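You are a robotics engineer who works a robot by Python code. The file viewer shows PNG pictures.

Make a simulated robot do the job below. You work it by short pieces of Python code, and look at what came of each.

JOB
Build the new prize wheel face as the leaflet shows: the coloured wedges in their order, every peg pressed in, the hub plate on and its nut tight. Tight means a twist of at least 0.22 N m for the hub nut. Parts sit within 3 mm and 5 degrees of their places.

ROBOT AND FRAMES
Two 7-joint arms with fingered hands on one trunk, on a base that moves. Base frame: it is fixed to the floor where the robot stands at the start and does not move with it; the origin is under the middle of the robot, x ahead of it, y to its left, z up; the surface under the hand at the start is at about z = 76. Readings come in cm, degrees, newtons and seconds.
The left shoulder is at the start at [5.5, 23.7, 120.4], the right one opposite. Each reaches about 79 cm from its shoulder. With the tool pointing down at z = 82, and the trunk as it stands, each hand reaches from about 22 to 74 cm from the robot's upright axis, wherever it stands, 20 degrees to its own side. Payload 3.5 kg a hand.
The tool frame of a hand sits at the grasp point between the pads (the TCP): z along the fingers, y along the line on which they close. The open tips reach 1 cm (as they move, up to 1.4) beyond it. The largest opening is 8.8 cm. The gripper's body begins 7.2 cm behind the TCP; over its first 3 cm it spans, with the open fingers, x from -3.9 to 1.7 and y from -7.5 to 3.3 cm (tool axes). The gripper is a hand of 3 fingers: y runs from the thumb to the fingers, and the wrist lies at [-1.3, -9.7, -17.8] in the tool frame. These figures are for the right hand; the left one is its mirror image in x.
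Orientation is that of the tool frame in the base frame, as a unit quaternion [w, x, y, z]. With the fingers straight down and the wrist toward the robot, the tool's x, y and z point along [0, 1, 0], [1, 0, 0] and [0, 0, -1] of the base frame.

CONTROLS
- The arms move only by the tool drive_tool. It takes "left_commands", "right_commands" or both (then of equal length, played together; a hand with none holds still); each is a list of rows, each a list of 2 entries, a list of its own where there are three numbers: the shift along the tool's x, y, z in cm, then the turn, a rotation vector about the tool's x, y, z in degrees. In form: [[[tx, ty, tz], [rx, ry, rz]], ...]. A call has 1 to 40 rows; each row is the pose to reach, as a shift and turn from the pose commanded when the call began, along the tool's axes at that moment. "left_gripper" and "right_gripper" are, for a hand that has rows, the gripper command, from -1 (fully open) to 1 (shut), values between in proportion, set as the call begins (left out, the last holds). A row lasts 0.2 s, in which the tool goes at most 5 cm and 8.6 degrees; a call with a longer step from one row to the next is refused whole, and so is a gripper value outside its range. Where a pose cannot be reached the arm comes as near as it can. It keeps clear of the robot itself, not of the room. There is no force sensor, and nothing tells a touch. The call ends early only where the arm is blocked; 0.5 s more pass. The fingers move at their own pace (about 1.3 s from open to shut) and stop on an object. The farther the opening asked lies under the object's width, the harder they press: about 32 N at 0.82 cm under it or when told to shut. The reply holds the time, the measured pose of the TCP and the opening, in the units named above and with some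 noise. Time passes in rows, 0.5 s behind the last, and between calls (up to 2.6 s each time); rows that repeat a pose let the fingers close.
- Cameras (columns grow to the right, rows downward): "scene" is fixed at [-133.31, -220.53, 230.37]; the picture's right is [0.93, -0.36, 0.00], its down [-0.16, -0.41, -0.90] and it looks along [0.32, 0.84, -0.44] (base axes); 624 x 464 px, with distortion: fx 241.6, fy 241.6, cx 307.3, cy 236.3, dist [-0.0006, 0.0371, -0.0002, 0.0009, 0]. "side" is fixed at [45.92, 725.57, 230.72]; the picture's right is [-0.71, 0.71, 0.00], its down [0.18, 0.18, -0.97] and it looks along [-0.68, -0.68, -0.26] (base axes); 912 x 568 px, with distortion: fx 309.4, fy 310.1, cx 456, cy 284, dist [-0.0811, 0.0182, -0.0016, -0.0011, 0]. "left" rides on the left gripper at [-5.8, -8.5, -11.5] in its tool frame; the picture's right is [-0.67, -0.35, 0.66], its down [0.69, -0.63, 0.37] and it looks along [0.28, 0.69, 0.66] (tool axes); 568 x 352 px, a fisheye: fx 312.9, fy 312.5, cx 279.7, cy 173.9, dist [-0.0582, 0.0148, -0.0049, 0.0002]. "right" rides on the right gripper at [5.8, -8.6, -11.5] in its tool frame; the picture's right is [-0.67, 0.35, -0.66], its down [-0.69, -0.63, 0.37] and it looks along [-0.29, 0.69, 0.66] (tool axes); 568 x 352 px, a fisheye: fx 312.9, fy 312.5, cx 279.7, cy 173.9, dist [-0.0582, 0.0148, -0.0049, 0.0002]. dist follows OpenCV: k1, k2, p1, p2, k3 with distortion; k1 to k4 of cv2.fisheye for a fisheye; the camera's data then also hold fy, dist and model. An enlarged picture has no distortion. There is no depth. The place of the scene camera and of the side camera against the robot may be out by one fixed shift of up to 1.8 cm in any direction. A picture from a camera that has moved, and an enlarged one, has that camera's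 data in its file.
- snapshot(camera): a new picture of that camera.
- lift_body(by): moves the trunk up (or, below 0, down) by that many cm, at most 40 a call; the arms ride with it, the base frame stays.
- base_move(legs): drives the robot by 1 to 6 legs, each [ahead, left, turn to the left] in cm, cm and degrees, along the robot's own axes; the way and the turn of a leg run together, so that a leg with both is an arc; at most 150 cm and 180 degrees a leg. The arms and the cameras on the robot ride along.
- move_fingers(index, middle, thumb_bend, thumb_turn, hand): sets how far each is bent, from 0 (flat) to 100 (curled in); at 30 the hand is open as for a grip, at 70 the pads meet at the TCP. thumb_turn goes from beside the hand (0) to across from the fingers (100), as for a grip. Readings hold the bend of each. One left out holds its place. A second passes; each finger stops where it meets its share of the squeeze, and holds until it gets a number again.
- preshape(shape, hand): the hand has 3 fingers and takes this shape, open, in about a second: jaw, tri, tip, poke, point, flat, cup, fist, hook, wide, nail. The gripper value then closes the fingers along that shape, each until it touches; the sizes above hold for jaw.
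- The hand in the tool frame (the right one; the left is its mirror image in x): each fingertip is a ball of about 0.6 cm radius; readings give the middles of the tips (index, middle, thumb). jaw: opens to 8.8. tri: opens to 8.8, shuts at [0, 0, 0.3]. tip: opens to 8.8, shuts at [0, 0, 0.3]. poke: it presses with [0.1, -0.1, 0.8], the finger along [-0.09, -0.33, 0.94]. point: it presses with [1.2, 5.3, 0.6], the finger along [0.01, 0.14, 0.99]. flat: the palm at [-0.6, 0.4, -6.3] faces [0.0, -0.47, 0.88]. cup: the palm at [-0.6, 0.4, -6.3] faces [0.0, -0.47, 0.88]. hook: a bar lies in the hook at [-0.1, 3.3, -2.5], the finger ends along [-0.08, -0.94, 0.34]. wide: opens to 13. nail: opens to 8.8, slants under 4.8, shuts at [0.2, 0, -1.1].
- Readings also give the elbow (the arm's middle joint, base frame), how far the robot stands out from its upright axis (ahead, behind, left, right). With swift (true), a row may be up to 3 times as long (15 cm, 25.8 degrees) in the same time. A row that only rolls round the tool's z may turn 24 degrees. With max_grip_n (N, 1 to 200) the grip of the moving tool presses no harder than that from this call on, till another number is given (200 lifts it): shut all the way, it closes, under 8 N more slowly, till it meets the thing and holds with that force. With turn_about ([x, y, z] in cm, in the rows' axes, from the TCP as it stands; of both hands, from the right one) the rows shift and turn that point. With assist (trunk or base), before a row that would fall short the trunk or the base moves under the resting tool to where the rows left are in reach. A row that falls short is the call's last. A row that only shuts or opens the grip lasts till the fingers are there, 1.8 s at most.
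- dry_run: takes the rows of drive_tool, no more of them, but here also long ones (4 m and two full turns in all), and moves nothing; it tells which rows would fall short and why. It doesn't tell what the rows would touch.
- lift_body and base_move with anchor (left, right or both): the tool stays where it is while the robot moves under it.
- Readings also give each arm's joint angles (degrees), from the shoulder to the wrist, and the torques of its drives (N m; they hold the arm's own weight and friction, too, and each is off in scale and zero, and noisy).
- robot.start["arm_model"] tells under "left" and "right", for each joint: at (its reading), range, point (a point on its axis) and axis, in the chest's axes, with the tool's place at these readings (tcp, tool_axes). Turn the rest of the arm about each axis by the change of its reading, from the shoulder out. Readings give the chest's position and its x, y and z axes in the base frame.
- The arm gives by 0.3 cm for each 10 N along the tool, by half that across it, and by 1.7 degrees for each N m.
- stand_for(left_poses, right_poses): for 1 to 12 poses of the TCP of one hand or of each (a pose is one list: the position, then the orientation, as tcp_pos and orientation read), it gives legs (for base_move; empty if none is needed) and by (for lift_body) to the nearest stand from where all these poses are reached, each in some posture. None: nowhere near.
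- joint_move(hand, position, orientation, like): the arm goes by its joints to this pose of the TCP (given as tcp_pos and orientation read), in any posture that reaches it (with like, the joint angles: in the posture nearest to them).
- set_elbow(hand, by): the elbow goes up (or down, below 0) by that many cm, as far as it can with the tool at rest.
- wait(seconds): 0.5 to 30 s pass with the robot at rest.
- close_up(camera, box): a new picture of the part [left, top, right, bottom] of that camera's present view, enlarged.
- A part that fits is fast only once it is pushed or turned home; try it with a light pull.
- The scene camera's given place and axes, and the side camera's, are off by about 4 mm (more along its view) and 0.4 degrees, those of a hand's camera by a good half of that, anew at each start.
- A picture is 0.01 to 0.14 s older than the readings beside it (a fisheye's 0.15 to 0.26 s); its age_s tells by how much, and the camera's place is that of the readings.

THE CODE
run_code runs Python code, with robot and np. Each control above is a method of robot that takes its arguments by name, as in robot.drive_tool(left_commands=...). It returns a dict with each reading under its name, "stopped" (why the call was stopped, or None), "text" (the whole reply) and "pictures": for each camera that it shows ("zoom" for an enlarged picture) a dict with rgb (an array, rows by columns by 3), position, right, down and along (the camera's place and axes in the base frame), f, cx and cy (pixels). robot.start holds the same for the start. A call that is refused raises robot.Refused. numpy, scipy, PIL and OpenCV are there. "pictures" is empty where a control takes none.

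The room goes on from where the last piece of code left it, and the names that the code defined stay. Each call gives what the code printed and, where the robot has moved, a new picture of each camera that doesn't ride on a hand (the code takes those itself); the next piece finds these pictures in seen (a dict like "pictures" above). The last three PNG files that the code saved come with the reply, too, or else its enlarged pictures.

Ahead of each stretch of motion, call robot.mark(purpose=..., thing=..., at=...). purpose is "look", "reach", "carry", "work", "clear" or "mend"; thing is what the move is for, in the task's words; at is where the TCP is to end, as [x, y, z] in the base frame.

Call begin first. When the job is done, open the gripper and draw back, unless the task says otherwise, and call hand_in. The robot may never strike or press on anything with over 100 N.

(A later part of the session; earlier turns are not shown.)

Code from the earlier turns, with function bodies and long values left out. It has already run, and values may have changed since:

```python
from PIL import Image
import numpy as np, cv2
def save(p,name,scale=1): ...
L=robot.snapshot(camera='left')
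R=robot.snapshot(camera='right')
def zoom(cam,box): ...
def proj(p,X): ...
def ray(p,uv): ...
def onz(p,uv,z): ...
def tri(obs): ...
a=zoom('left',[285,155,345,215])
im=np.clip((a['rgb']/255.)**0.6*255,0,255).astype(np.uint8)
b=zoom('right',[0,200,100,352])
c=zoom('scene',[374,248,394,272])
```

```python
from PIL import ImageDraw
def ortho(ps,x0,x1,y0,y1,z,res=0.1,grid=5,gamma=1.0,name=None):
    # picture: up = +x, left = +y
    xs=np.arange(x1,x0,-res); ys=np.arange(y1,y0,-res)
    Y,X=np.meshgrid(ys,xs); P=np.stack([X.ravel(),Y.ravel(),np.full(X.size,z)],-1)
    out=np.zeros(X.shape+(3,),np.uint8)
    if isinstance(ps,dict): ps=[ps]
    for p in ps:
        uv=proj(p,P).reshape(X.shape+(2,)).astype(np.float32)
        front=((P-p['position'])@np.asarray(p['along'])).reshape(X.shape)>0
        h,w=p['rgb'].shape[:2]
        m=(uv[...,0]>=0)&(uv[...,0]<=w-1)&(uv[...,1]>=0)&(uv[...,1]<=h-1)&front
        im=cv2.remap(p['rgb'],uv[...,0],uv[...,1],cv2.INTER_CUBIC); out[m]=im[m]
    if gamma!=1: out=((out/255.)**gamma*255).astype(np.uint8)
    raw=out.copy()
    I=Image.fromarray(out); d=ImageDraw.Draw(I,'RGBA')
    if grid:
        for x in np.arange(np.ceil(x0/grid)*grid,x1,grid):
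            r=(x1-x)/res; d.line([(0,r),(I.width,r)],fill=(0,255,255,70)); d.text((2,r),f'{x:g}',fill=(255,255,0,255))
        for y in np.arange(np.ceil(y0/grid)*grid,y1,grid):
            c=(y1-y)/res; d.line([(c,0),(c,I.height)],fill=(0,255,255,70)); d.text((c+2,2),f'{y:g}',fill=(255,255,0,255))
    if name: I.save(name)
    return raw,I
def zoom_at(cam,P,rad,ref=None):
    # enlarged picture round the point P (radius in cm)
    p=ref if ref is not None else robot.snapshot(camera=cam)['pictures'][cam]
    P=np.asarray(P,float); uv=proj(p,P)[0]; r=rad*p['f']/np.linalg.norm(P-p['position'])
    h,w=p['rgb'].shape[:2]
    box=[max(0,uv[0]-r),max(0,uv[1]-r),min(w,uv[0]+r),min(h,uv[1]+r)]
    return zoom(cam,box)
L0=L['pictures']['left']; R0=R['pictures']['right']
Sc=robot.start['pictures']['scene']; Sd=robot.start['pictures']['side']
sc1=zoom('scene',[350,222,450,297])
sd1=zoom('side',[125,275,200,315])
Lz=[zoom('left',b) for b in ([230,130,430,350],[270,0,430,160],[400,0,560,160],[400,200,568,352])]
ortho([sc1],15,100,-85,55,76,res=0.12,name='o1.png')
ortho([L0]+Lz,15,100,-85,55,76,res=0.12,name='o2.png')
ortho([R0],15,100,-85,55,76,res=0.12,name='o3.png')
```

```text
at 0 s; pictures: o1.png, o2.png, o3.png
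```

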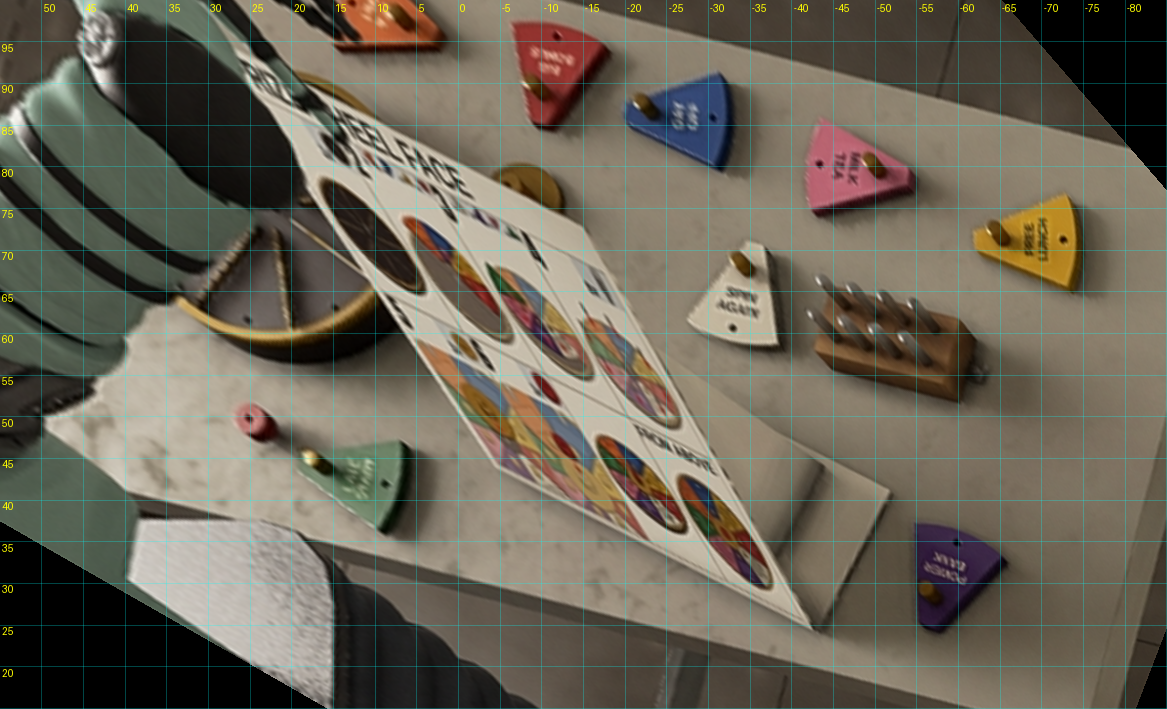

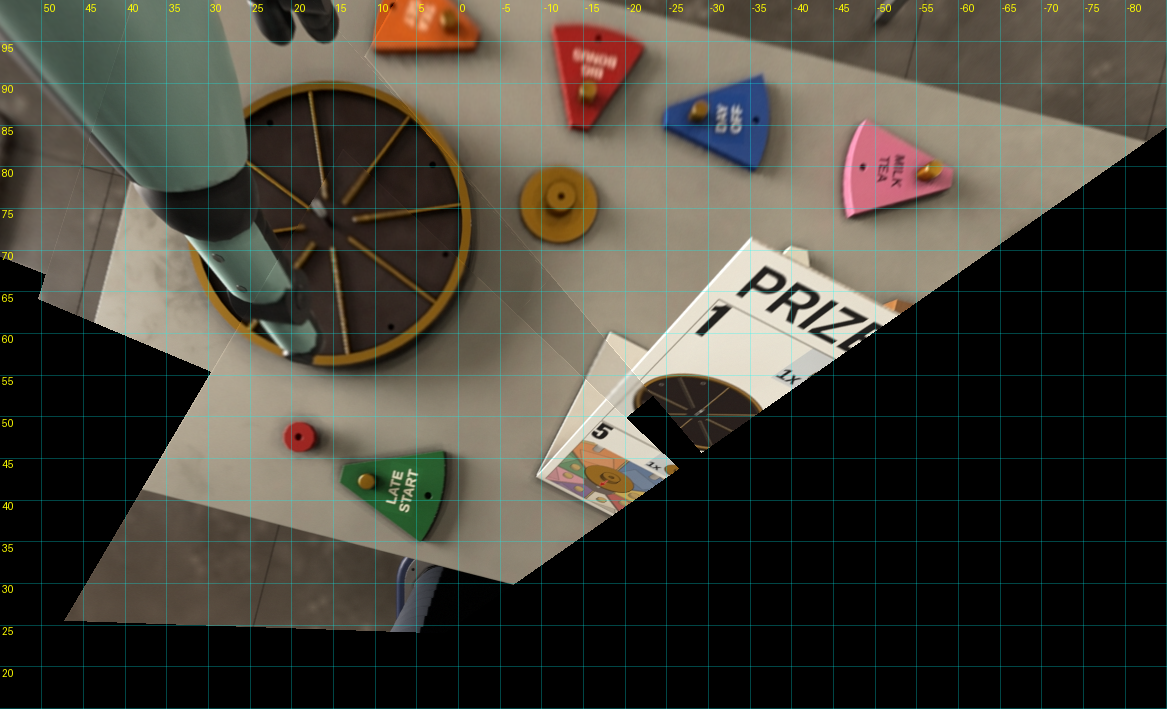

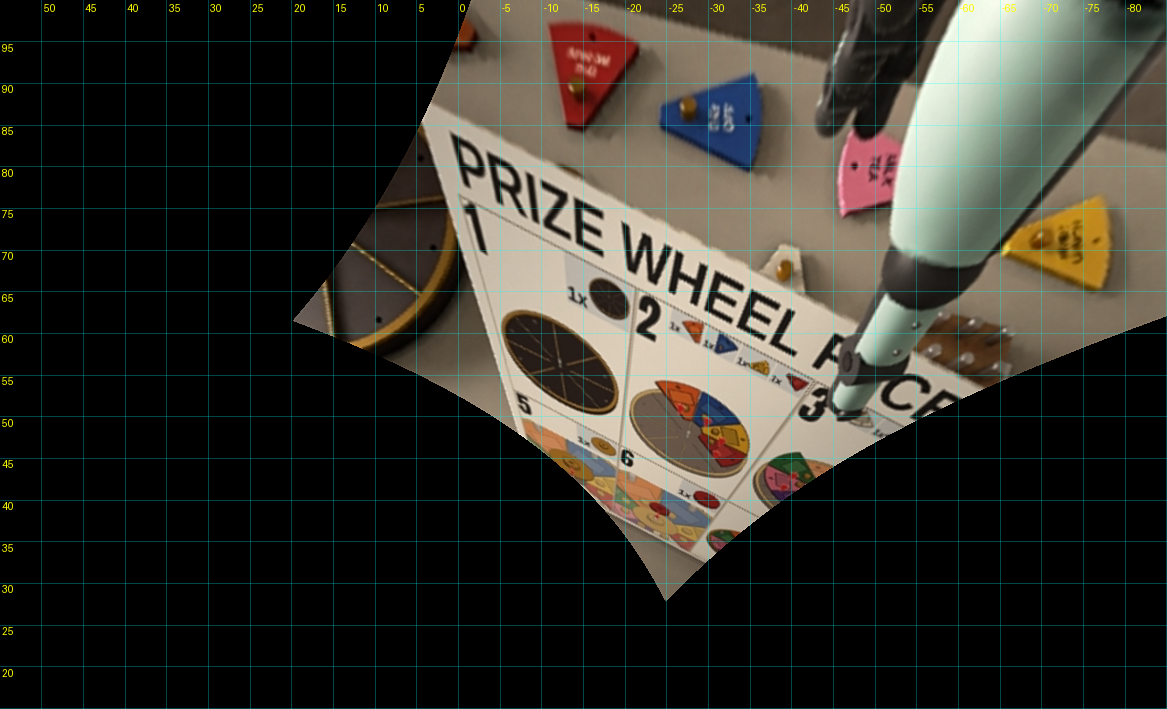

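```python
import time
from scipy.spatial.transform import Rotation as Rot
def q2R(q): return Rot.from_quat([q[1],q[2],q[3],q[0]]).as_matrix()
def R2q(R):
    q=Rot.from_matrix(R).as_quat(); return [float(q[3]),float(q[0]),float(q[1]),float(q[2])]
def Rz(a): return Rot.from_euler('z',a,degrees=True).as_matrix()
RD=np.array([[0,1,0],[1,0,0],[0,0,-1.]]).T
def down(yaw): return Rz(yaw)@RD     # tool y points along yaw
for nm,P in dict(orange=[96.5,1.5,79],red=[88,-15,79],blue=[85.5,-28,79],wheel=[72,15.5,80],yellow=[70.5,-68.5,79],pegs=[58,-57,82]).items():
    for h in('left','right'):
        try:
            r=robot.stand_for(**{h+'_poses':[P+R2q(down(-14))]})
            print(nm,h,r['text'])
        except robot.Refused as e: print(nm,h,'ref',e)
r=robot.dry_run(left_commands=[[[0,30,30],[0,0,0]]]); print(r['text'])
ortho([Sc,zoom('scene',[270,150,560,370])],-100,300,-250,250,0,res=0.5,grid=50,name='o1.png',gamma=0.7)
ortho([Sc,zoom('scene',[270,150,560,370])],-100,300,-250,250,76,res=0.5,grid=50,name='o2.png',gamma=0.7)
save(zoom('side',[0,230,240,420]),'o3.png')
```

```text
orange left legs: [[22.5, 0.0, 0.0], [0.0, 0.0, -15.0]]
by: -20.0
orange right legs: [[22.5, 7.5, 0.0], [0.0, 0.0, 15.0]]
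by: -20.0
red left legs: [[15.0, -15.0, 0.0], [0.0, 0.0, -15.0]]
by: -20.0
red right legs: [[22.5, 7.5, 0.0]]
by: -20.0
blue left legs: [[15.0, -22.5, 0.0], [0.0, 0.0, -15.0]]
by: -20.0
blue right legs: [[15.0, 0.0, 0.0]]
by: -20.0
wheel left legs: [[7.5, 0.0, 0.0]]
by: -20.0
wheel right legs: [[15.0, 22.5, 0.0]]
by: -10.0
yellow left legs: [[7.5, -30.0, 0.0], [0.0, 0.0, -60.0]]
by: -20.0
yellow right legs: [[15.0, -15.0, 0.0]]
by: -20.0
pegs left legs: [[7.5, -37.5, 0.0], [0.0, 0.0, -15.0]]
by: -10.0
pegs right legs: []
by: -20.0
left hand would fall short: row 1 (row 1: the arm is stretched; short by 20.1 cm and 0.0 degrees; no clear posture reaches the last pose from here; it does with the base 20.0 cm ahead and 0.0 to the left and the trunk moved by -15.0; with assist the robot looks for a place from which the rows are in reach)
left fingertips at the last pose, as now bent (base frame): [[89.4, 2.1, 79.2], [89.5, 3.5, 79.1], [79.5, 2.6, 79.3]]
at 0 s; pictures: scene, side, o1.png, o2.png, o3.png
```

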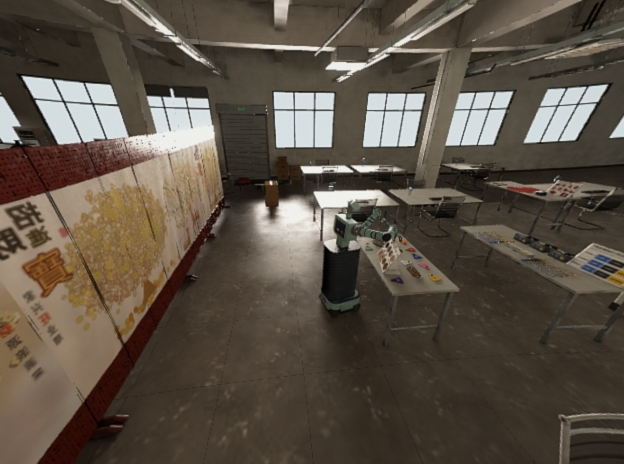

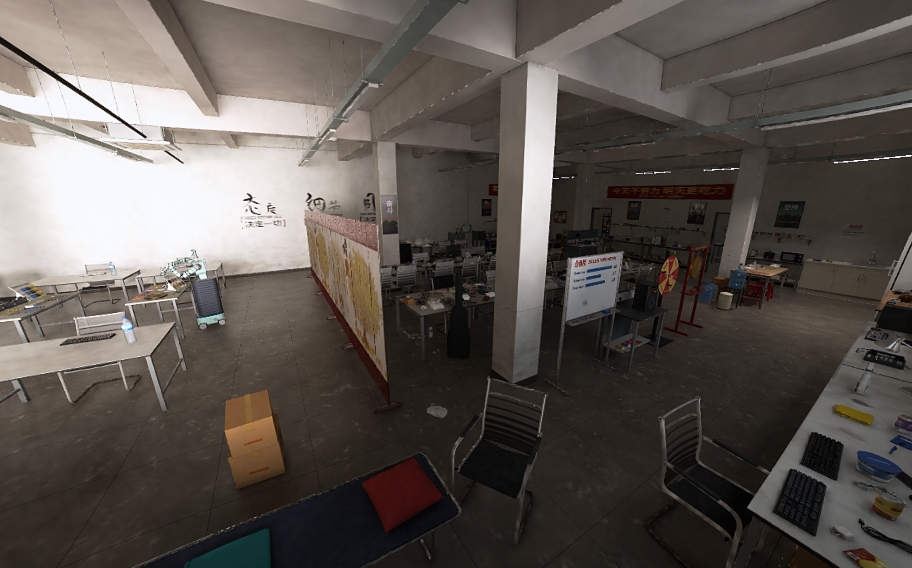

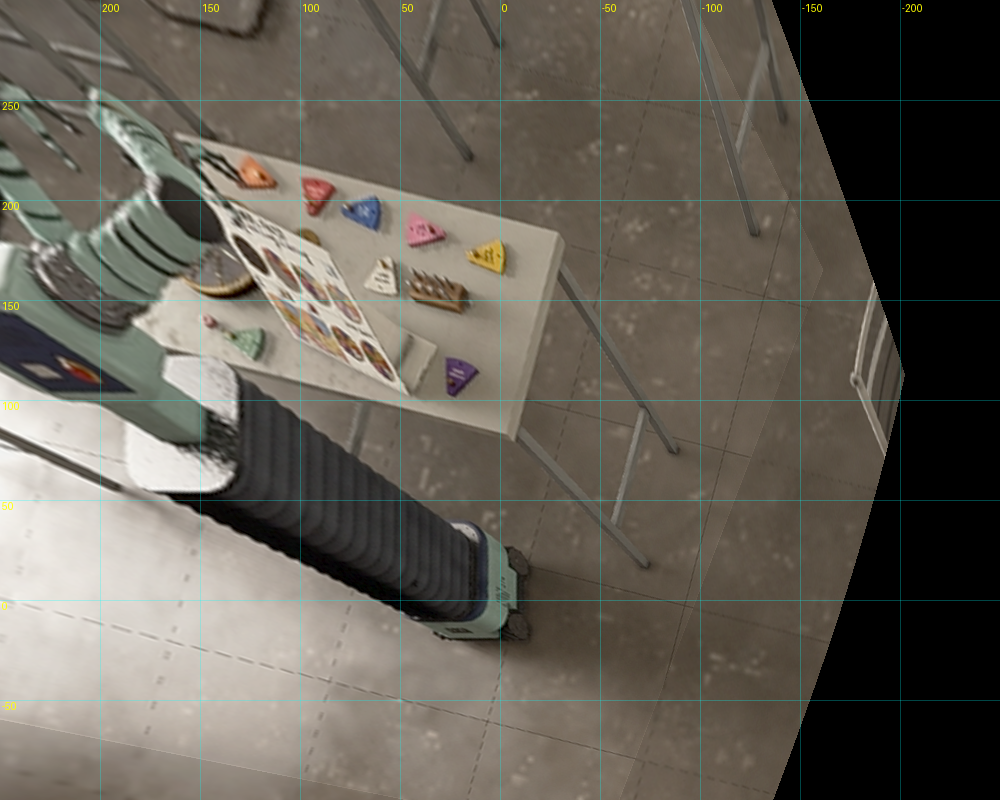

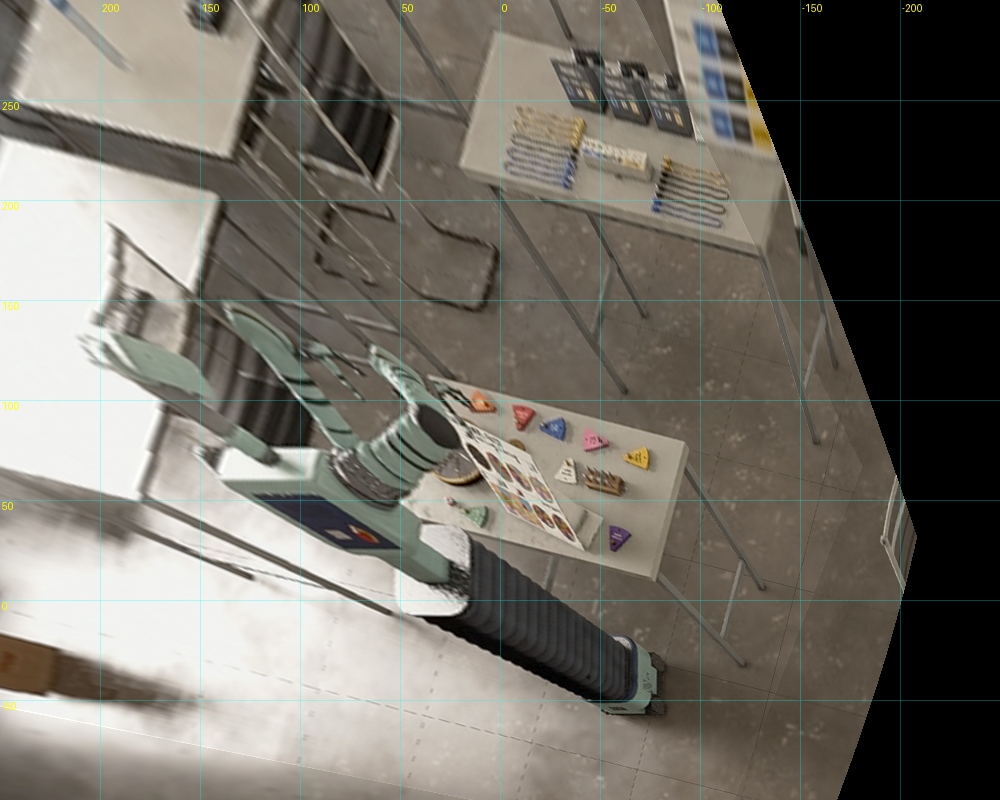

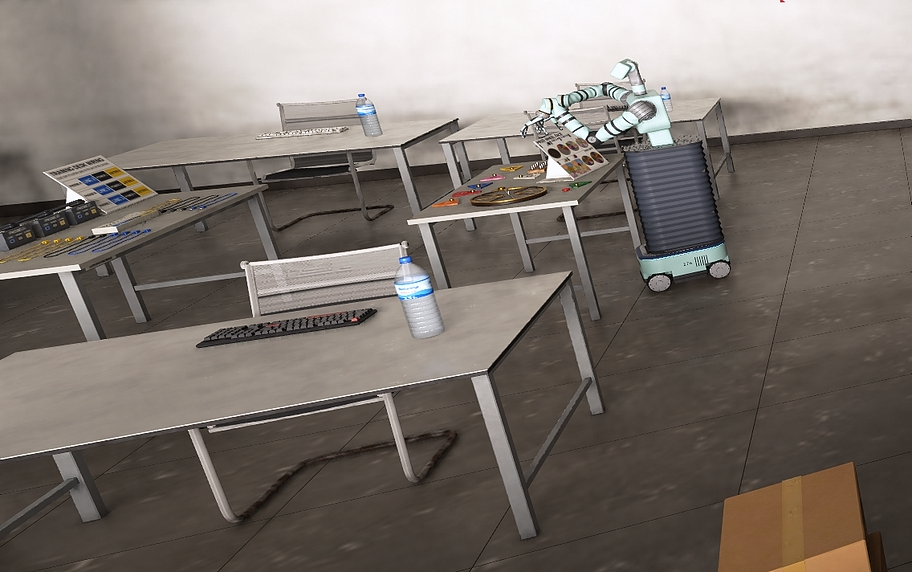

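```python
AM=robot.start['arm_model']
def rotaxis(a,ang):
    a=np.asarray(a,float); a=a/np.linalg.norm(a); K=np.array([[0,-a[2],a[1]],[a[2],0,-a[0]],[-a[1],a[0],0]])
    return np.eye(3)+np.sin(ang)*K+(1-np.cos(ang))*K@K
def fk(h,q,full=False):
    m=AM[h]; Rr=np.eye(3); t=np.zeros(3); pts=[];axs=[]
    for i in range(7):
        p=Rr@np.array(m['point'][i])+t; a=Rr@np.array(m['axis'][i]); pts.append(p); axs.append(a/np.linalg.norm(a))
        Ri=rotaxis(a,np.radians(q[i]-m['at'][i])); Rr=Ri@Rr; t=Ri@(t-p)+p
    P=Rr@np.array(m['tcp'])+t; Rt=Rr@np.array(m['tool_axes']).T
    return (P,Rt,np.array(pts),np.array(axs)) if full else (P,Rt)
def ik(h,P,Rt,q0,it=100,mid=0.0):
    m=AM[h]; lo,hi=np.array(m['range']).T; q=np.array(q0,float)
    for k in range(it):
        p,r,pts,axs=fk(h,q,True)
        e=np.r_[P-p,20*Rot.from_matrix(Rt@r.T).as_rotvec()]
        if np.linalg.norm(e)<0.02: break
        J=np.r_[np.cross(axs,p-pts).T,20*axs.T]
        free=np.ones(7,bool)
        for rep in range(3):
            Jf=J*free; dq=Jf.T@np.linalg.solve(Jf@Jf.T+2.0*np.eye(6),e); dq=np.degrees(dq)
            bad=((q+dq>hi-2)&(dq>0)|(q+dq<lo+2)&(dq<0))&free
            if not bad.any(): break
            free&=~bad
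        s=max(1,np.abs(dq).max()/12); q=np.clip(q+dq/s,lo+2,hi-2)
    return q,float(np.linalg.norm(e))
st=robot.start
Cp=np.array(st['chest position']); Cr=np.array(st['chest axes']).T
for h in('left','right'):
    P,Rt,pts,axs=fk(h,st[h+'_joint angles'],True); print(h,Cr@P+Cp,(pts@Cr.T+Cp))
s=zoom('side',[175,255,245,335]); save(s,'o1.png')
I=Image.fromarray(s['rgb']); d=ImageDraw.Draw(I)
for x in (-25,-20,-15,15,20,25):
    for y in (18,):
        uv=proj(s,[[x,y,0],[x,y,100]]); d.line([tuple(uv[0]),tuple(uv[1])],fill=(255,0,0)); d.text(tuple(uv[1]),str(x),fill=(255,255,0))
I.resize((I.width*3//2,I.height*3//2)).save('o1.png')
s=zoom('scene',[310,195,400,320])
I=Image.fromarray(s['rgb']); d=ImageDraw.Draw(I)
for z in (10,76,100):
    uv=proj(s,[[x,y+4.5,z] for x,y in((-20,-20),(20,-20),(20,20),(-20,20),(-20,-20))]); d.line([tuple(u) for u in uv],fill=(255,0,0))
I.resize((I.width*2,I.height*2)).save('o2.png')
```

```text
left [ 54.37   2.74 109.62] [[  3.65  17.33 119.59]
 [  5.5   23.75 120.45]
 [ 11.98  20.44 115.09]
 [ 28.62  11.96 104.92]
 [ 35.22   8.65 111.04]
 [ 44.65   3.97 127.38]
 [ 47.97   3.98 123.  ]]
right [ 47.62 -32.78 105.62] [[  3.65 -17.27 119.59]
 [  5.54 -23.67 120.51]
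 [  7.65 -32.32 122.04]
 [ 15.4  -51.81 125.57]
 [ 23.97 -47.51 125.14]
 [ 37.88 -34.05 123.37]
 [ 41.2  -34.05 118.99]]
at 0 s; pictures: o1.png, o2.png
```

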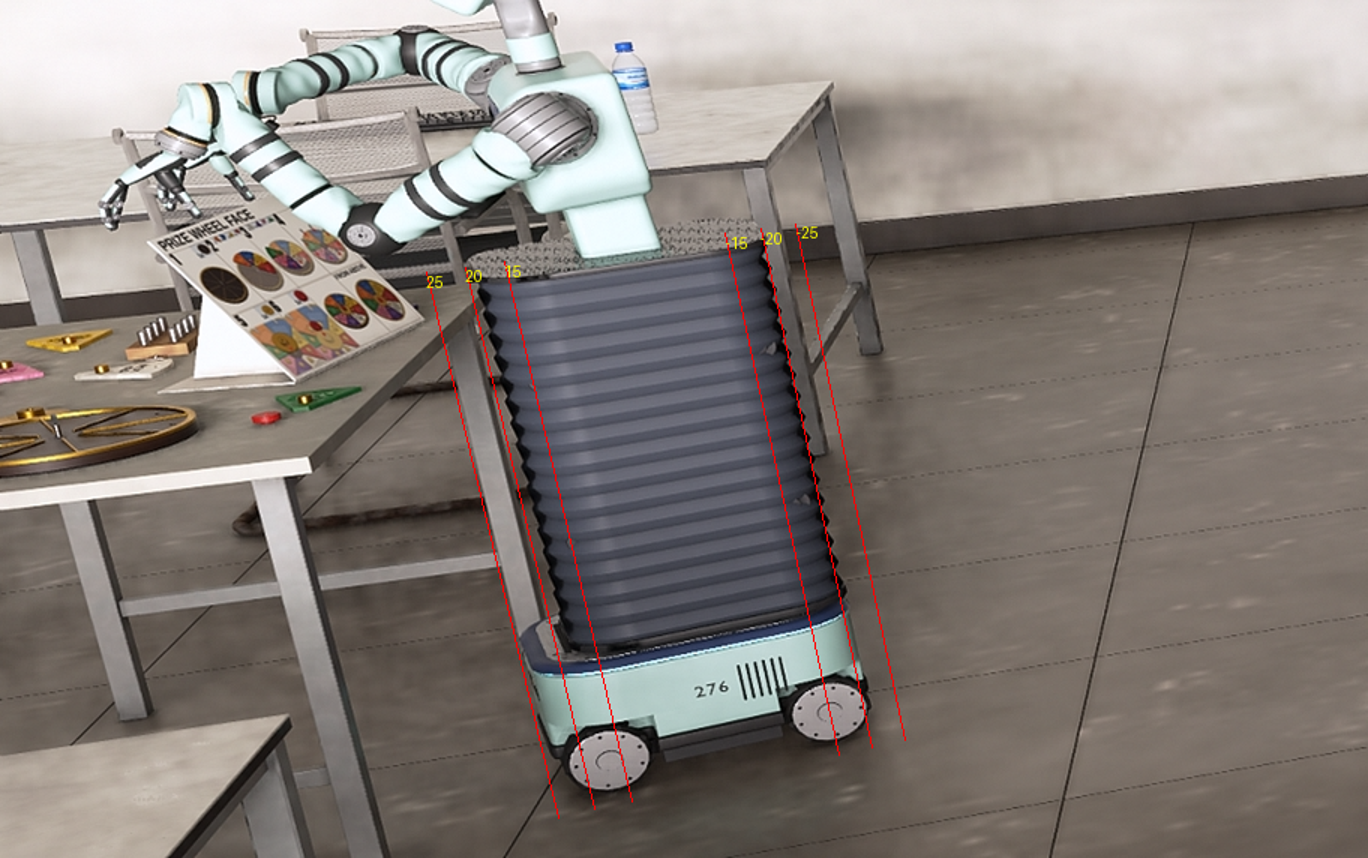

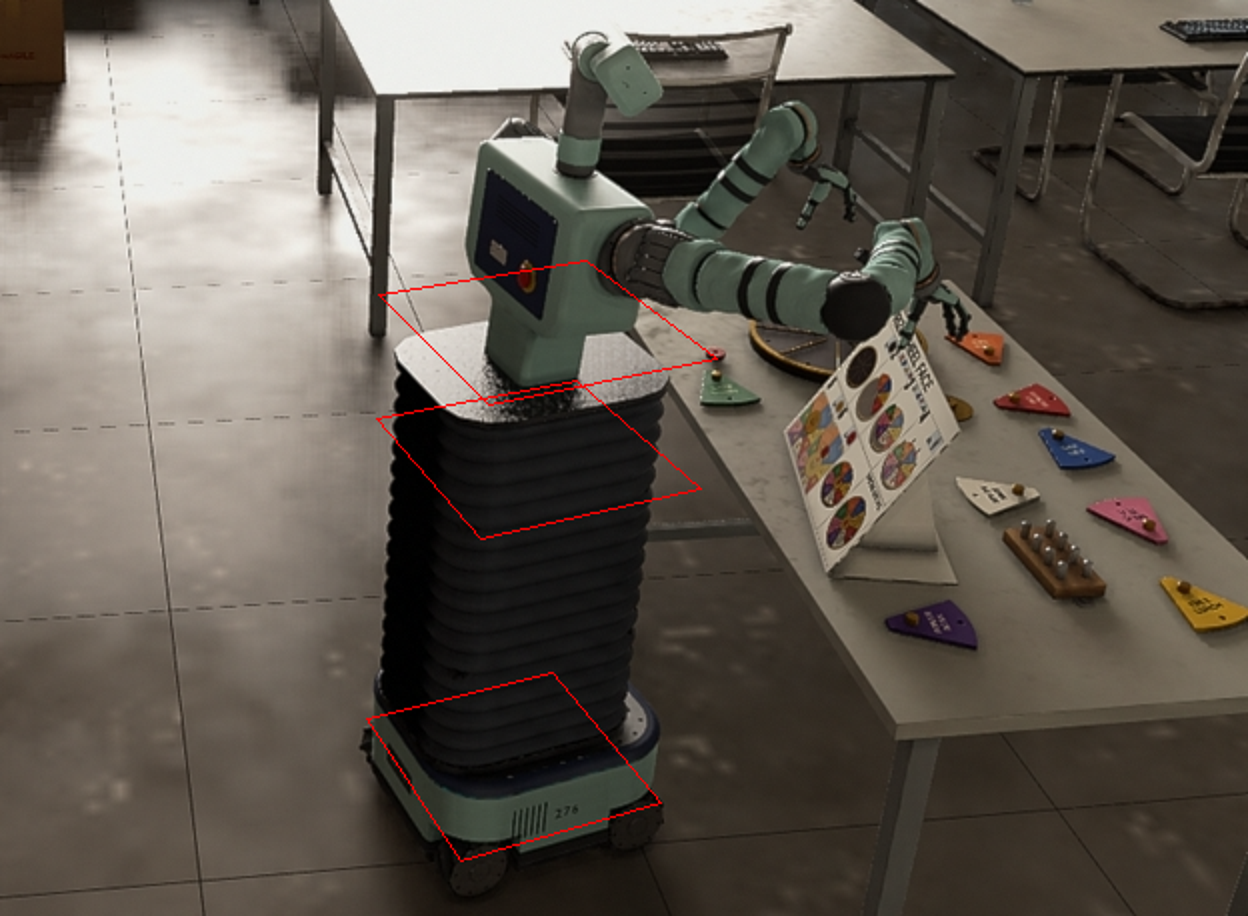

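```python
rng=np.random.default_rng(0)
def reach(h,P,Rt,dz=-20,tries=6,minel=86,ret=False):
    C=Cp+[0.3,-0.25,dz-0.4]; Pc=Cr.T@(np.asarray(P,float)-C); Rc=Cr.T@Rt
    if np.linalg.norm(Pc-np.array(AM[h]['point'][1]))>82: return None
    seeds=[AM['right']['at'],[60,50,-40,70,60,-100,70],AM['left']['at']]
    for t in range(tries):
        q0=seeds[t] if t<3 else np.array(AM['right']['at'])+rng.normal(0,40,7)
        q,e=ik(h,Pc,Rc,q0,it=50)
        if e<0.1:
            el=Cr@fk(h,q,True)[2][3]+C
            if el[2]>minel: return q,el
    return None
t0=time.time()
for dz in(-15,-24):
  for yaw in(-60,-30,0,30,60,90,120):
    out=[]
    for y in(-70,-50,-24,0,20,35):
        mx=None
        for x in range(78,20,-3):
            if reach('right',[x,y,80],down(yaw),dz,tries=3) is not None: mx=x;break
        out.append(mx)
    print(dz,yaw,out)
print(time.time()-t0)
```

```text
-15 -60 [54, 66, 69, 60, None, None]
-15 -30 [54, 69, 72, 66, 45, None]
-15 0 [48, 66, 72, 69, 54, None]
-15 30 [39, 60, 72, 69, 57, None]
-15 60 [27, 54, 66, 66, 57, 33]
-15 90 [None, 51, 60, 60, 51, 33]
-15 120 [None, None, 57, 54, 45, None]
-24 -60 [54, 66, 69, 60, None, None]
-24 -30 [54, 69, 72, 66, 48, None]
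-24 0 [48, 66, 72, 69, 57, None]
-24 30 [39, 63, 72, 69, 57, None]
-24 60 [30, 57, 66, 66, 57, 39]
-24 90 [None, 51, 63, 60, 51, 36]
-24 120 [None, None, 57, 57, 45, 27]
160.5902338027954
at 0 s; pictures: none, as the robot has not moved
```

```python
def tile(ps,name,cols=2,size=560,gamma=1.0):
    rows=(len(ps)+cols-1)//cols
    W=Image.new('RGB',(cols*size,rows*size))
    for i,p in enumerate(ps):
        a=p['rgb'] if isinstance(p,dict) else np.asarray(p)
        if gamma!=1: a=((a/255.)**gamma*255).astype(np.uint8)
        im=Image.fromarray(a); s=size/max(im.size); im=im.resize((int(im.width*s),int(im.height*s)),Image.LANCZOS)
        W.paste(im,((i%cols)*size,(i//cols)*size))
    W.save(name)
Z={}
Z['Lred']=zoom_at('left',[91,-15,76],7,L0); Z['Rred']=zoom_at('right',[91,-15,76],7,R0)
Z['Lblue']=zoom_at('left',[85.5,-31,76],7,L0); Z['Rblue']=zoom_at('right',[85.5,-31,76],7,R0)
tile([Z[k] for k in('Lred','Rred','Lblue','Rblue')],'o1.png',size=568)
Z['Lhub']=zoom_at('left',[75.5,-12,76],6,L0)
Z['Lgn']=zoom('left',[400,310,500,352])
Z['Rpeg']=zoom_at('right',[58,-59,78],7,R0)
Z['Rpur']=zoom('right',[150,320,230,352])
tile([Z[k] for k in('Lhub','Lgn','Rpeg','Rpur')],'o2.png',size=568)
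tile([zoom('scene',[396,258,426,282]),zoom('scene',[386,270,410,290]),zoom('side',[146,280,172,300]),zoom('side',[135,292,175,304])],'o3.png',size=624)
for i in range(4):
    s=robot.snapshot(camera='left')['pictures']['left']; print(s['position'],np.round(s['along'],4).tolist())
```

```text
[ 46.14  -3.29 120.84] [0.6936, 0.2869, -0.6607]
[ 46.14  -3.29 120.84] [0.6936, 0.2869, -0.6607]
[ 46.14  -3.29 120.84] [0.6936, 0.2869, -0.6607]
[ 46.14  -3.29 120.84] [0.6936, 0.2869, -0.6607]
at 0 s; pictures: o1.png, o2.png, o3.png
```

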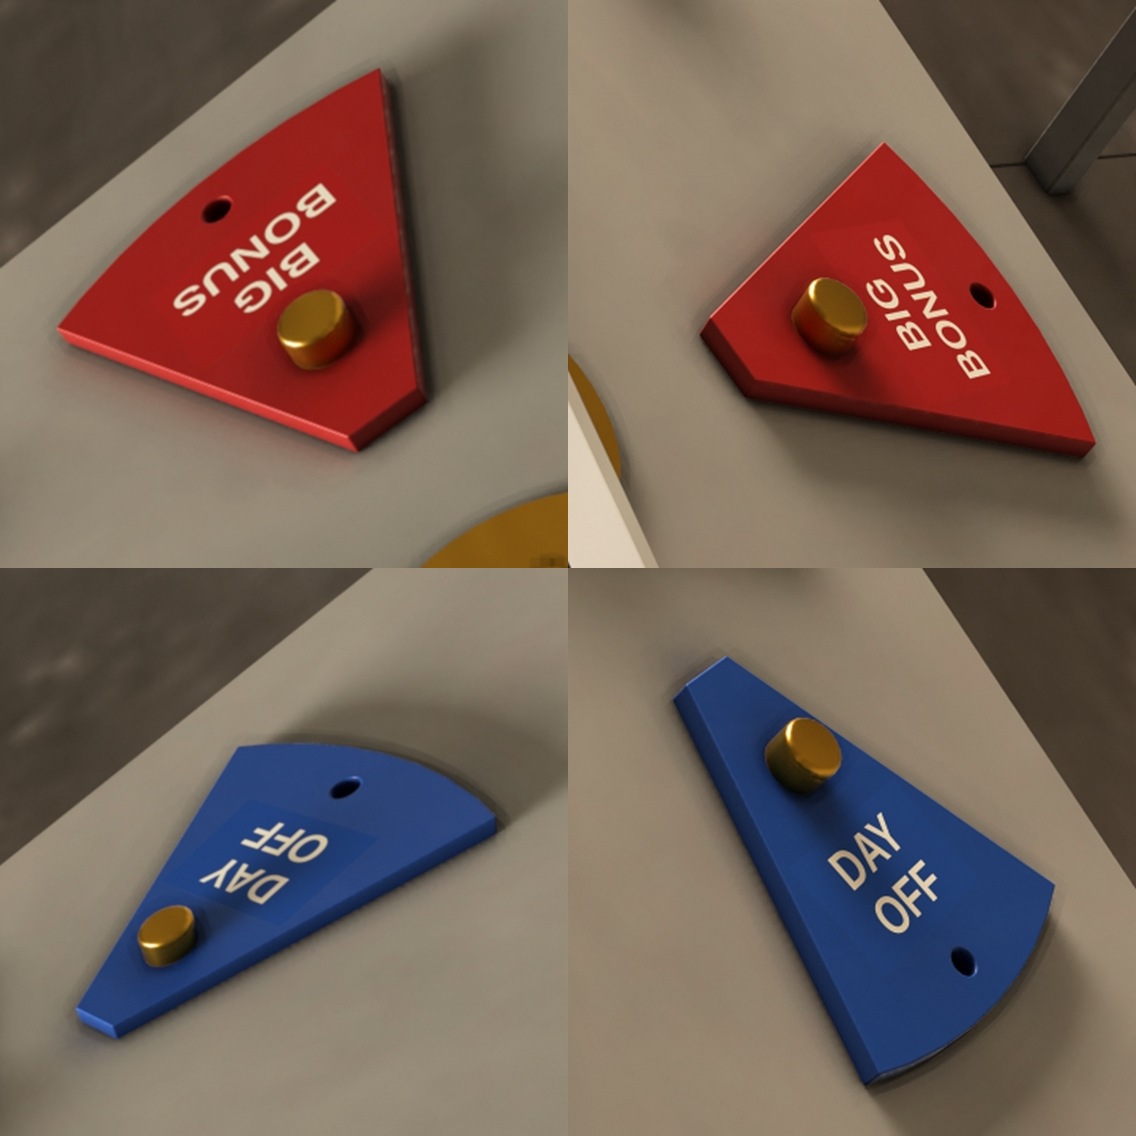

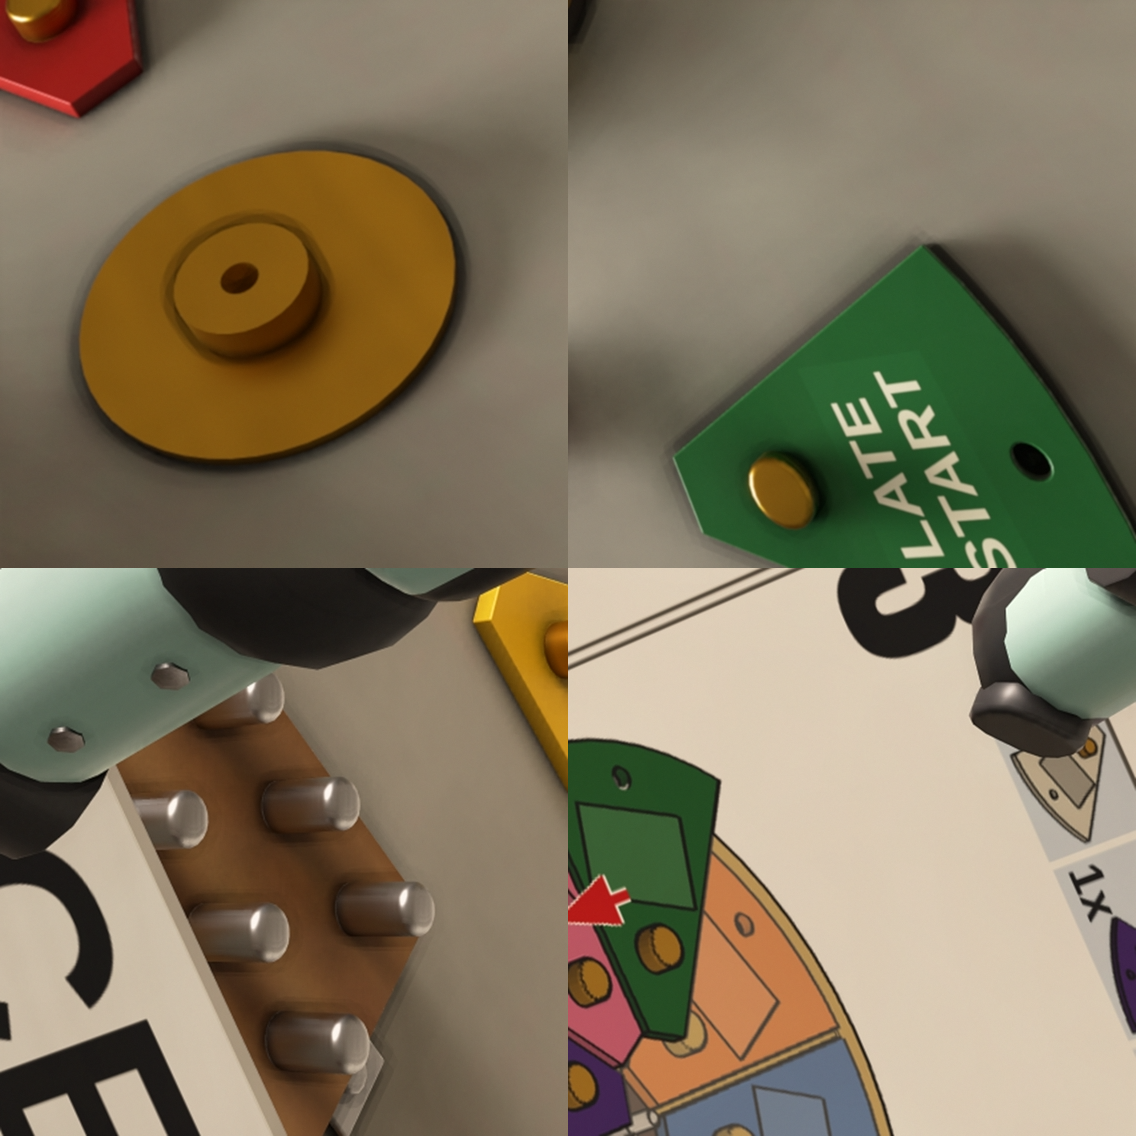

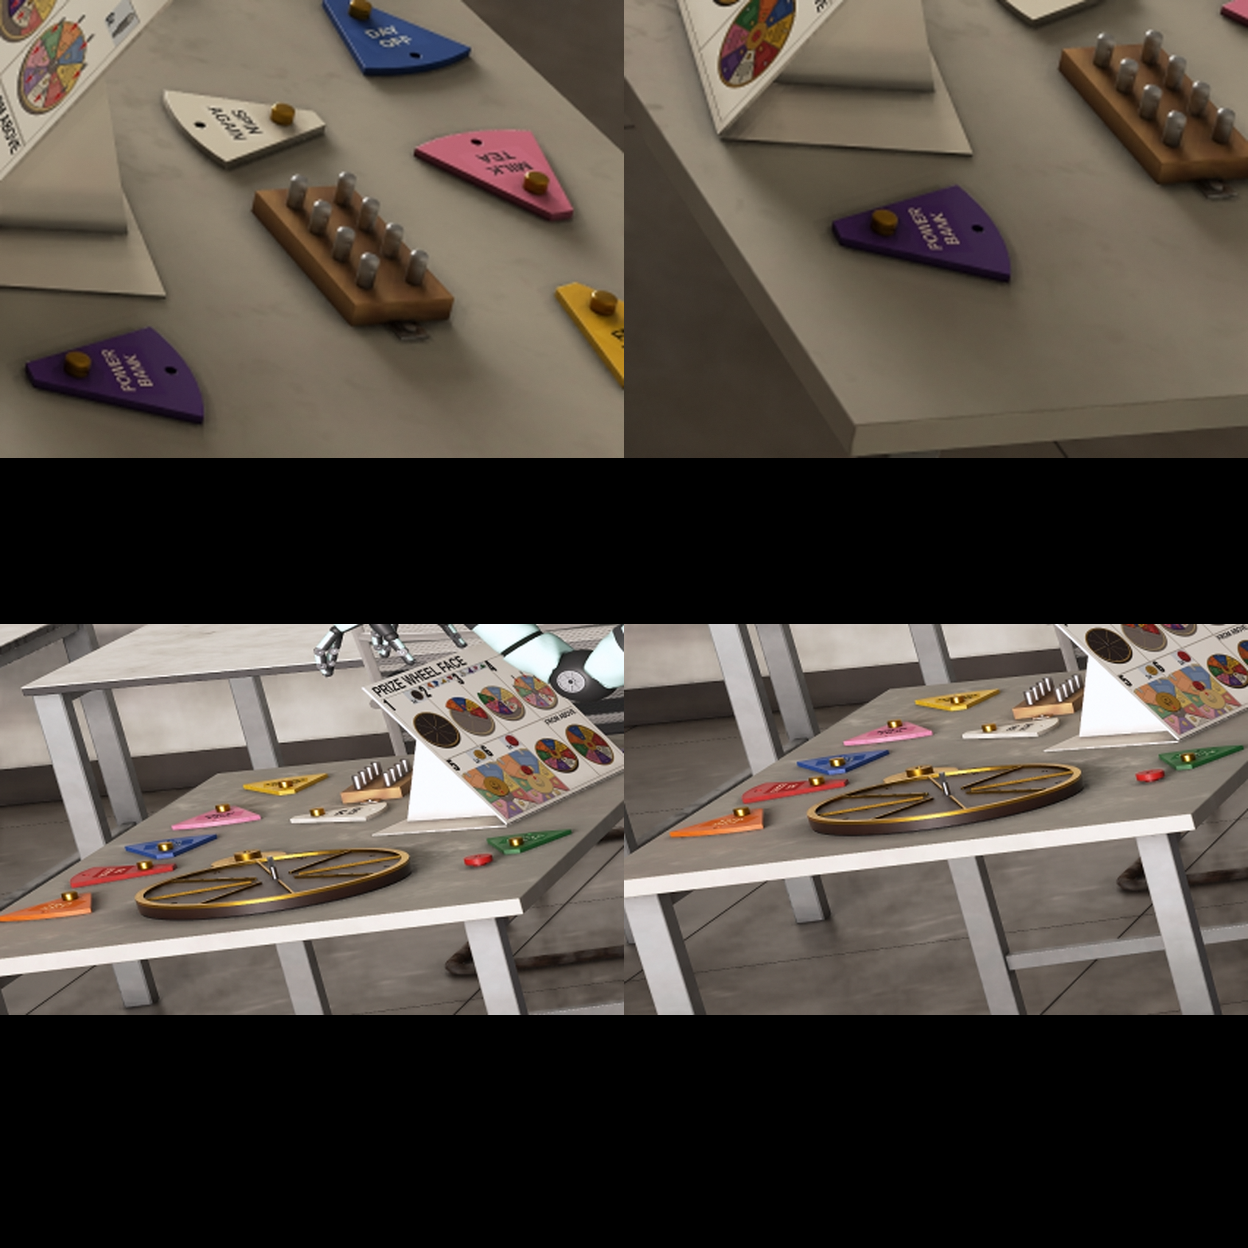

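```python
pr={'red':dict(A=((58,327),(316,143)),B=((380,68),(527,443)),a=((352,437),(144,318)),b=((417,388),(189,380)),hole=((217,209),(415,295)),knob=((311,317),(269,306)),abot=((358,451),(132,334))),
'blue':dict(A=((238,180),(486,318)),B=((495,250),(310,507)),a=((77,441),(159,89)),b=((116,458),(118,116)),hole=((346,219),(396,394)),knob=((166,359),(245,180)),bbot=((118,471),(105,132)))}
T3={}
for c in pr:
    for k,(a,b) in pr[c].items():
        X,e=tri([(Z['L'+c],a),(Z['R'+c],b)]); T3[c,k]=X; print(c,k,X,e)
    g=lambda a,b:np.linalg.norm((T3[c,a]-T3[c,b])[:2])
    m=(T3[c,'a']+T3[c,'b'])/2
    print('AB',g('A','B'),'ab',g('a','b'),'aA',g('a','A'),g('b','B'),'hole-knob',g('hole','knob'),'tip-knob',np.linalg.norm((m-T3[c,'knob'])[:2]))
print(Z['Lred']['f'],np.linalg.norm(T3['red','knob']-L0['position']))
pu=zoom('scene',[386,270,410,290])
for nm,uv,z in(('knob',(260,217),78),('hole',(354,229),76.8),('A',(334,186),76.8),('B',(386,276),76.8),('a',(208,223),76.8),('b',(215,240),76.8),('leafBR',(96,138),76),('foot',(348,154),76.2),('tabl',(231,427),76)):
    print(nm,onz(pu,uv,z))
```

```text
red A [ 95.91 -11.25  76.87] [0.03, 0.03]
red B [ 93.38 -21.97  77.02] [0.0, 0.0]
red a [ 84.1  -13.37  77.06] [0.09, 0.09]
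red b [ 83.79 -15.27  76.98] [0.06, 0.06]
red hole [ 94.26 -16.52  76.99] [0.02, 0.02]
red knob [ 87.21 -15.03  78.12] [0.0, 0.0]
red abot [ 84.2  -13.32  76.3 ] [0.05, 0.05]
AB 11.011469437117858 ab 1.9248177177136059 aA 12.006793760184241 11.69128182163663 hole-knob 7.203226231269925 tip-knob 3.340029044414608
blue A [ 89.94 -35.54  77.06] [0.04, 0.04]
blue B [ 78.84 -34.8   77.21] [0.03, 0.03]
blue a [ 86.12 -24.5   77.07] [0.03, 0.03]
blue b [ 83.84 -24.34  77.32] [0.03, 0.03]
blue hole [ 84.36 -34.76  77.27] [0.04, 0.04]
blue knob [ 84.84 -27.78  78.19] [0.01, 0.01]
blue bbot [ 84.07 -24.37  76.4 ] [0.02, 0.02]
AB 11.12507536136111 ab 2.277928745426824 aA 11.688778125348149 11.596992617248121 hole-knob 7.000243982037347 tip-knob 3.3625416726750363
1949.9 60.41028758341208
knob [[ 27.19 -58.38  78.  ]]
hole [[ 34.01 -60.84  76.8 ]]
A [[ 36.3  -55.91  76.8 ]]
B [[ 32.29 -66.3   76.8 ]]
a [[ 24.34 -56.32  76.8 ]]
b [[ 23.46 -58.24  76.8 ]]
leafBR [[ 24.16 -43.24  76.  ]]
foot [[ 40.82 -52.26  76.2 ]]
tabl [[ 11.44 -75.32  76.  ]]
at 0 s; pictures: 058_zoom.png
```

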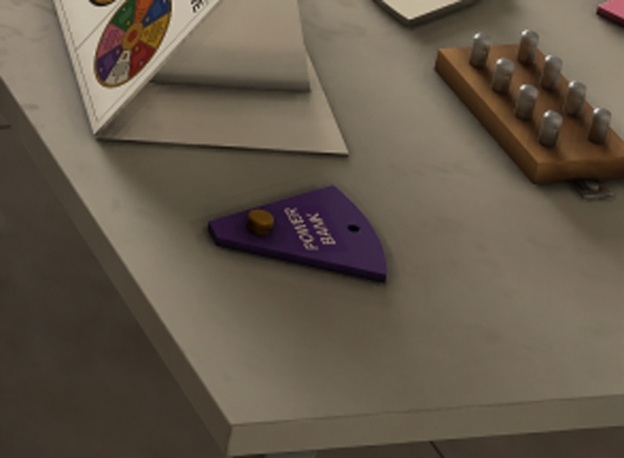

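```python
w=zoom('right',[0,40,210,352])
print('leafBR',onz(w,(492/2,977/2),76.3),'leafBL',onz(w,(238/2,289/2),76.3),'tip',onz(w,(701/2,1016/2),77),onz(w,(682/2,990/2),77),'knob',onz(w,(737/2,953/2),78.1))
TL,e=tri([(w,(607/2,3/2)),(L0,(1038/2,105/2))]); print('TL',TL,e); print('TR',onz(w,(1026/2,912/2),TL[2]))
from scipy.spatial.transform import Slerp
S={'last':robot.start}
CMD={}
def meas(h,r=None):
    r=r or S['last']; return np.array(r[h+'_tcp_pos'],float),q2R(r[h+'_orientation'])
def sync(h=None):
    for k in ([h] if h else ['left','right']): CMD[k]=meas(k)
sync()
def yawof(Rm): return np.degrees(np.arctan2(Rm[1,1],Rm[0,1]))
def tilt(Rm): return np.degrees(np.arcsin(Rm[:2,2]))
def report(r,hs=('left','right')):
    for h in hs:
        P,Rm=meas(h,r); c=CMD[h]
        print(h,'tcp',P,'yaw %.1f'%yawof(Rm),'tilt',tilt(Rm),'| meas-cmd',P-c[0],np.degrees(Rot.from_matrix(Rm@c[1].T).as_rotvec()),'| w',r[h+'_grip_width'],'elbow',r[h+'_elbow'])
    print('t',r['time_s'],'stopped',r['stopped'],'base',r['robot x, y, heading'])
def path(P0,R0_,wps,v=4.0,wv=7.5,vend=None,blend=3.0,acc=1.6):
    # rows along a rounded polyline; speeds per row (cm, degrees)
    Ps=[np.asarray(P0,float)]+[np.asarray(w[0],float) for w in wps]; Rs=[R0_]
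    for w in wps: Rs.append(w[1] if w[1] is not None else Rs[-1])
    seg=[max(np.linalg.norm(Ps[i+1]-Ps[i]),np.degrees(Rot.from_matrix(Rs[i+1]@Rs[i].T).magnitude())*v/wv,1e-4) for i in range(len(wps))]
    cum=np.r_[0,np.cumsum(seg)]; tot=cum[-1]; sl=Slerp(cum,Rot.from_matrix(np.array(Rs)))
    Pa=np.array(Ps); lin=lambda s:np.stack([np.interp(s,cum,Pa[:,k]) for k in range(3)],-1)
    def pos(s):
        b=min(blend,s,tot-s)
        return lin(np.linspace(s-b,s+b,9)).mean(0) if b>1e-6 else lin(s)
    ve=vend if vend is not None else min(v,acc*0.7)
    ss=np.linspace(0,tot,400); vv=np.minimum(v,np.minimum(np.sqrt(min(v,acc*0.7)**2+2*acc*ss),np.sqrt(ve**2+2*acc*0.7*(tot-ss))))
    tt=np.r_[0,np.cumsum(np.diff(ss)/((vv[1:]+vv[:-1])/2))]; n=max(1,int(np.ceil(tt[-1]-1e-6)))
    sk=np.interp(np.arange(1,n+1)*tt[-1]/n,tt,ss); sk[-1]=tot
    return [(pos(s),sl(min(s,tot)).as_matrix()) for s in sk]
def torows(h,poses):
    P0,R0_=CMD[h]
    return [[(R0_.T@(p-P0)).round(4).tolist(),np.degrees(Rot.from_matrix(R0_.T@r).as_rotvec()).round(4).tolist()] for p,r in poses]
def play(poses,grip=None,quiet=False,dry=False,**kw):
    n=max(len(p) for p in poses.values()); args={}
    for h,p in poses.items():
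        p=list(p)+[p[-1]]*(n-len(p)); args[h+'_commands']=torows(h,p)
    if dry:
        r=robot.dry_run(**args); print(n,'rows:',r['text']); return r
    for h,g in (grip or {}).items(): args[h+'_gripper']=float(g)
    r=robot.drive_tool(**args,**kw); S['last']=r
    for h,p in poses.items(): CMD[h]=(np.array(p[-1][0]),p[-1][1])
    if not quiet or r['stopped']: report(r,list(poses))
    if r['stopped']: print(r['text'][:600]); [sync(h) for h in poses]
    return r
def go(h,wps,grip=None,dry=False,quiet=False,hold=0,force=None,**kw):
    ps=path(*CMD[h],wps,**kw); ps+= [ps[-1]]*hold
    ex={} if force is None else dict(max_grip_n=force)
    return play({h:ps},None if grip is None else {h:grip},quiet=quiet,dry=dry,**ex)
r=go('right',[([28,-60,105],down(-12)),([26.5,-62.5,92],down(-15))],dry=True)
r=go('right',[([28,-60,105],down(-12)),([26.5,-62.5,78],down(-15))],dry=True)
```

```text
leafBR [[ 23.97 -46.16  76.3 ]] leafBL [[43.28 -8.96 76.3 ]] tip [[ 24.35 -60.28  77.  ]] [[ 25.05 -58.16  77.  ]] knob [[ 27.12 -60.69  78.1 ]]
TL [ 56.29 -16.15 102.73] [0.0, 0.0]
TR [[ 37.32 -52.47 102.73]]
14 rows: every row is in reach
right fingertips at the last pose, as now bent (base frame): [[31.3, -63.2, 92.0], [31.0, -64.5, 91.9], [21.6, -61.1, 92.1]]
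17 rows: every row is in reach
right fingertips at the last pose, as now bent (base frame): [[31.3, -63.2, 78.0], [31.0, -64.6, 77.9], [21.6, -61.1, 78.1]]
at 0 s; pictures: scene, side, 059_zoom.png
```

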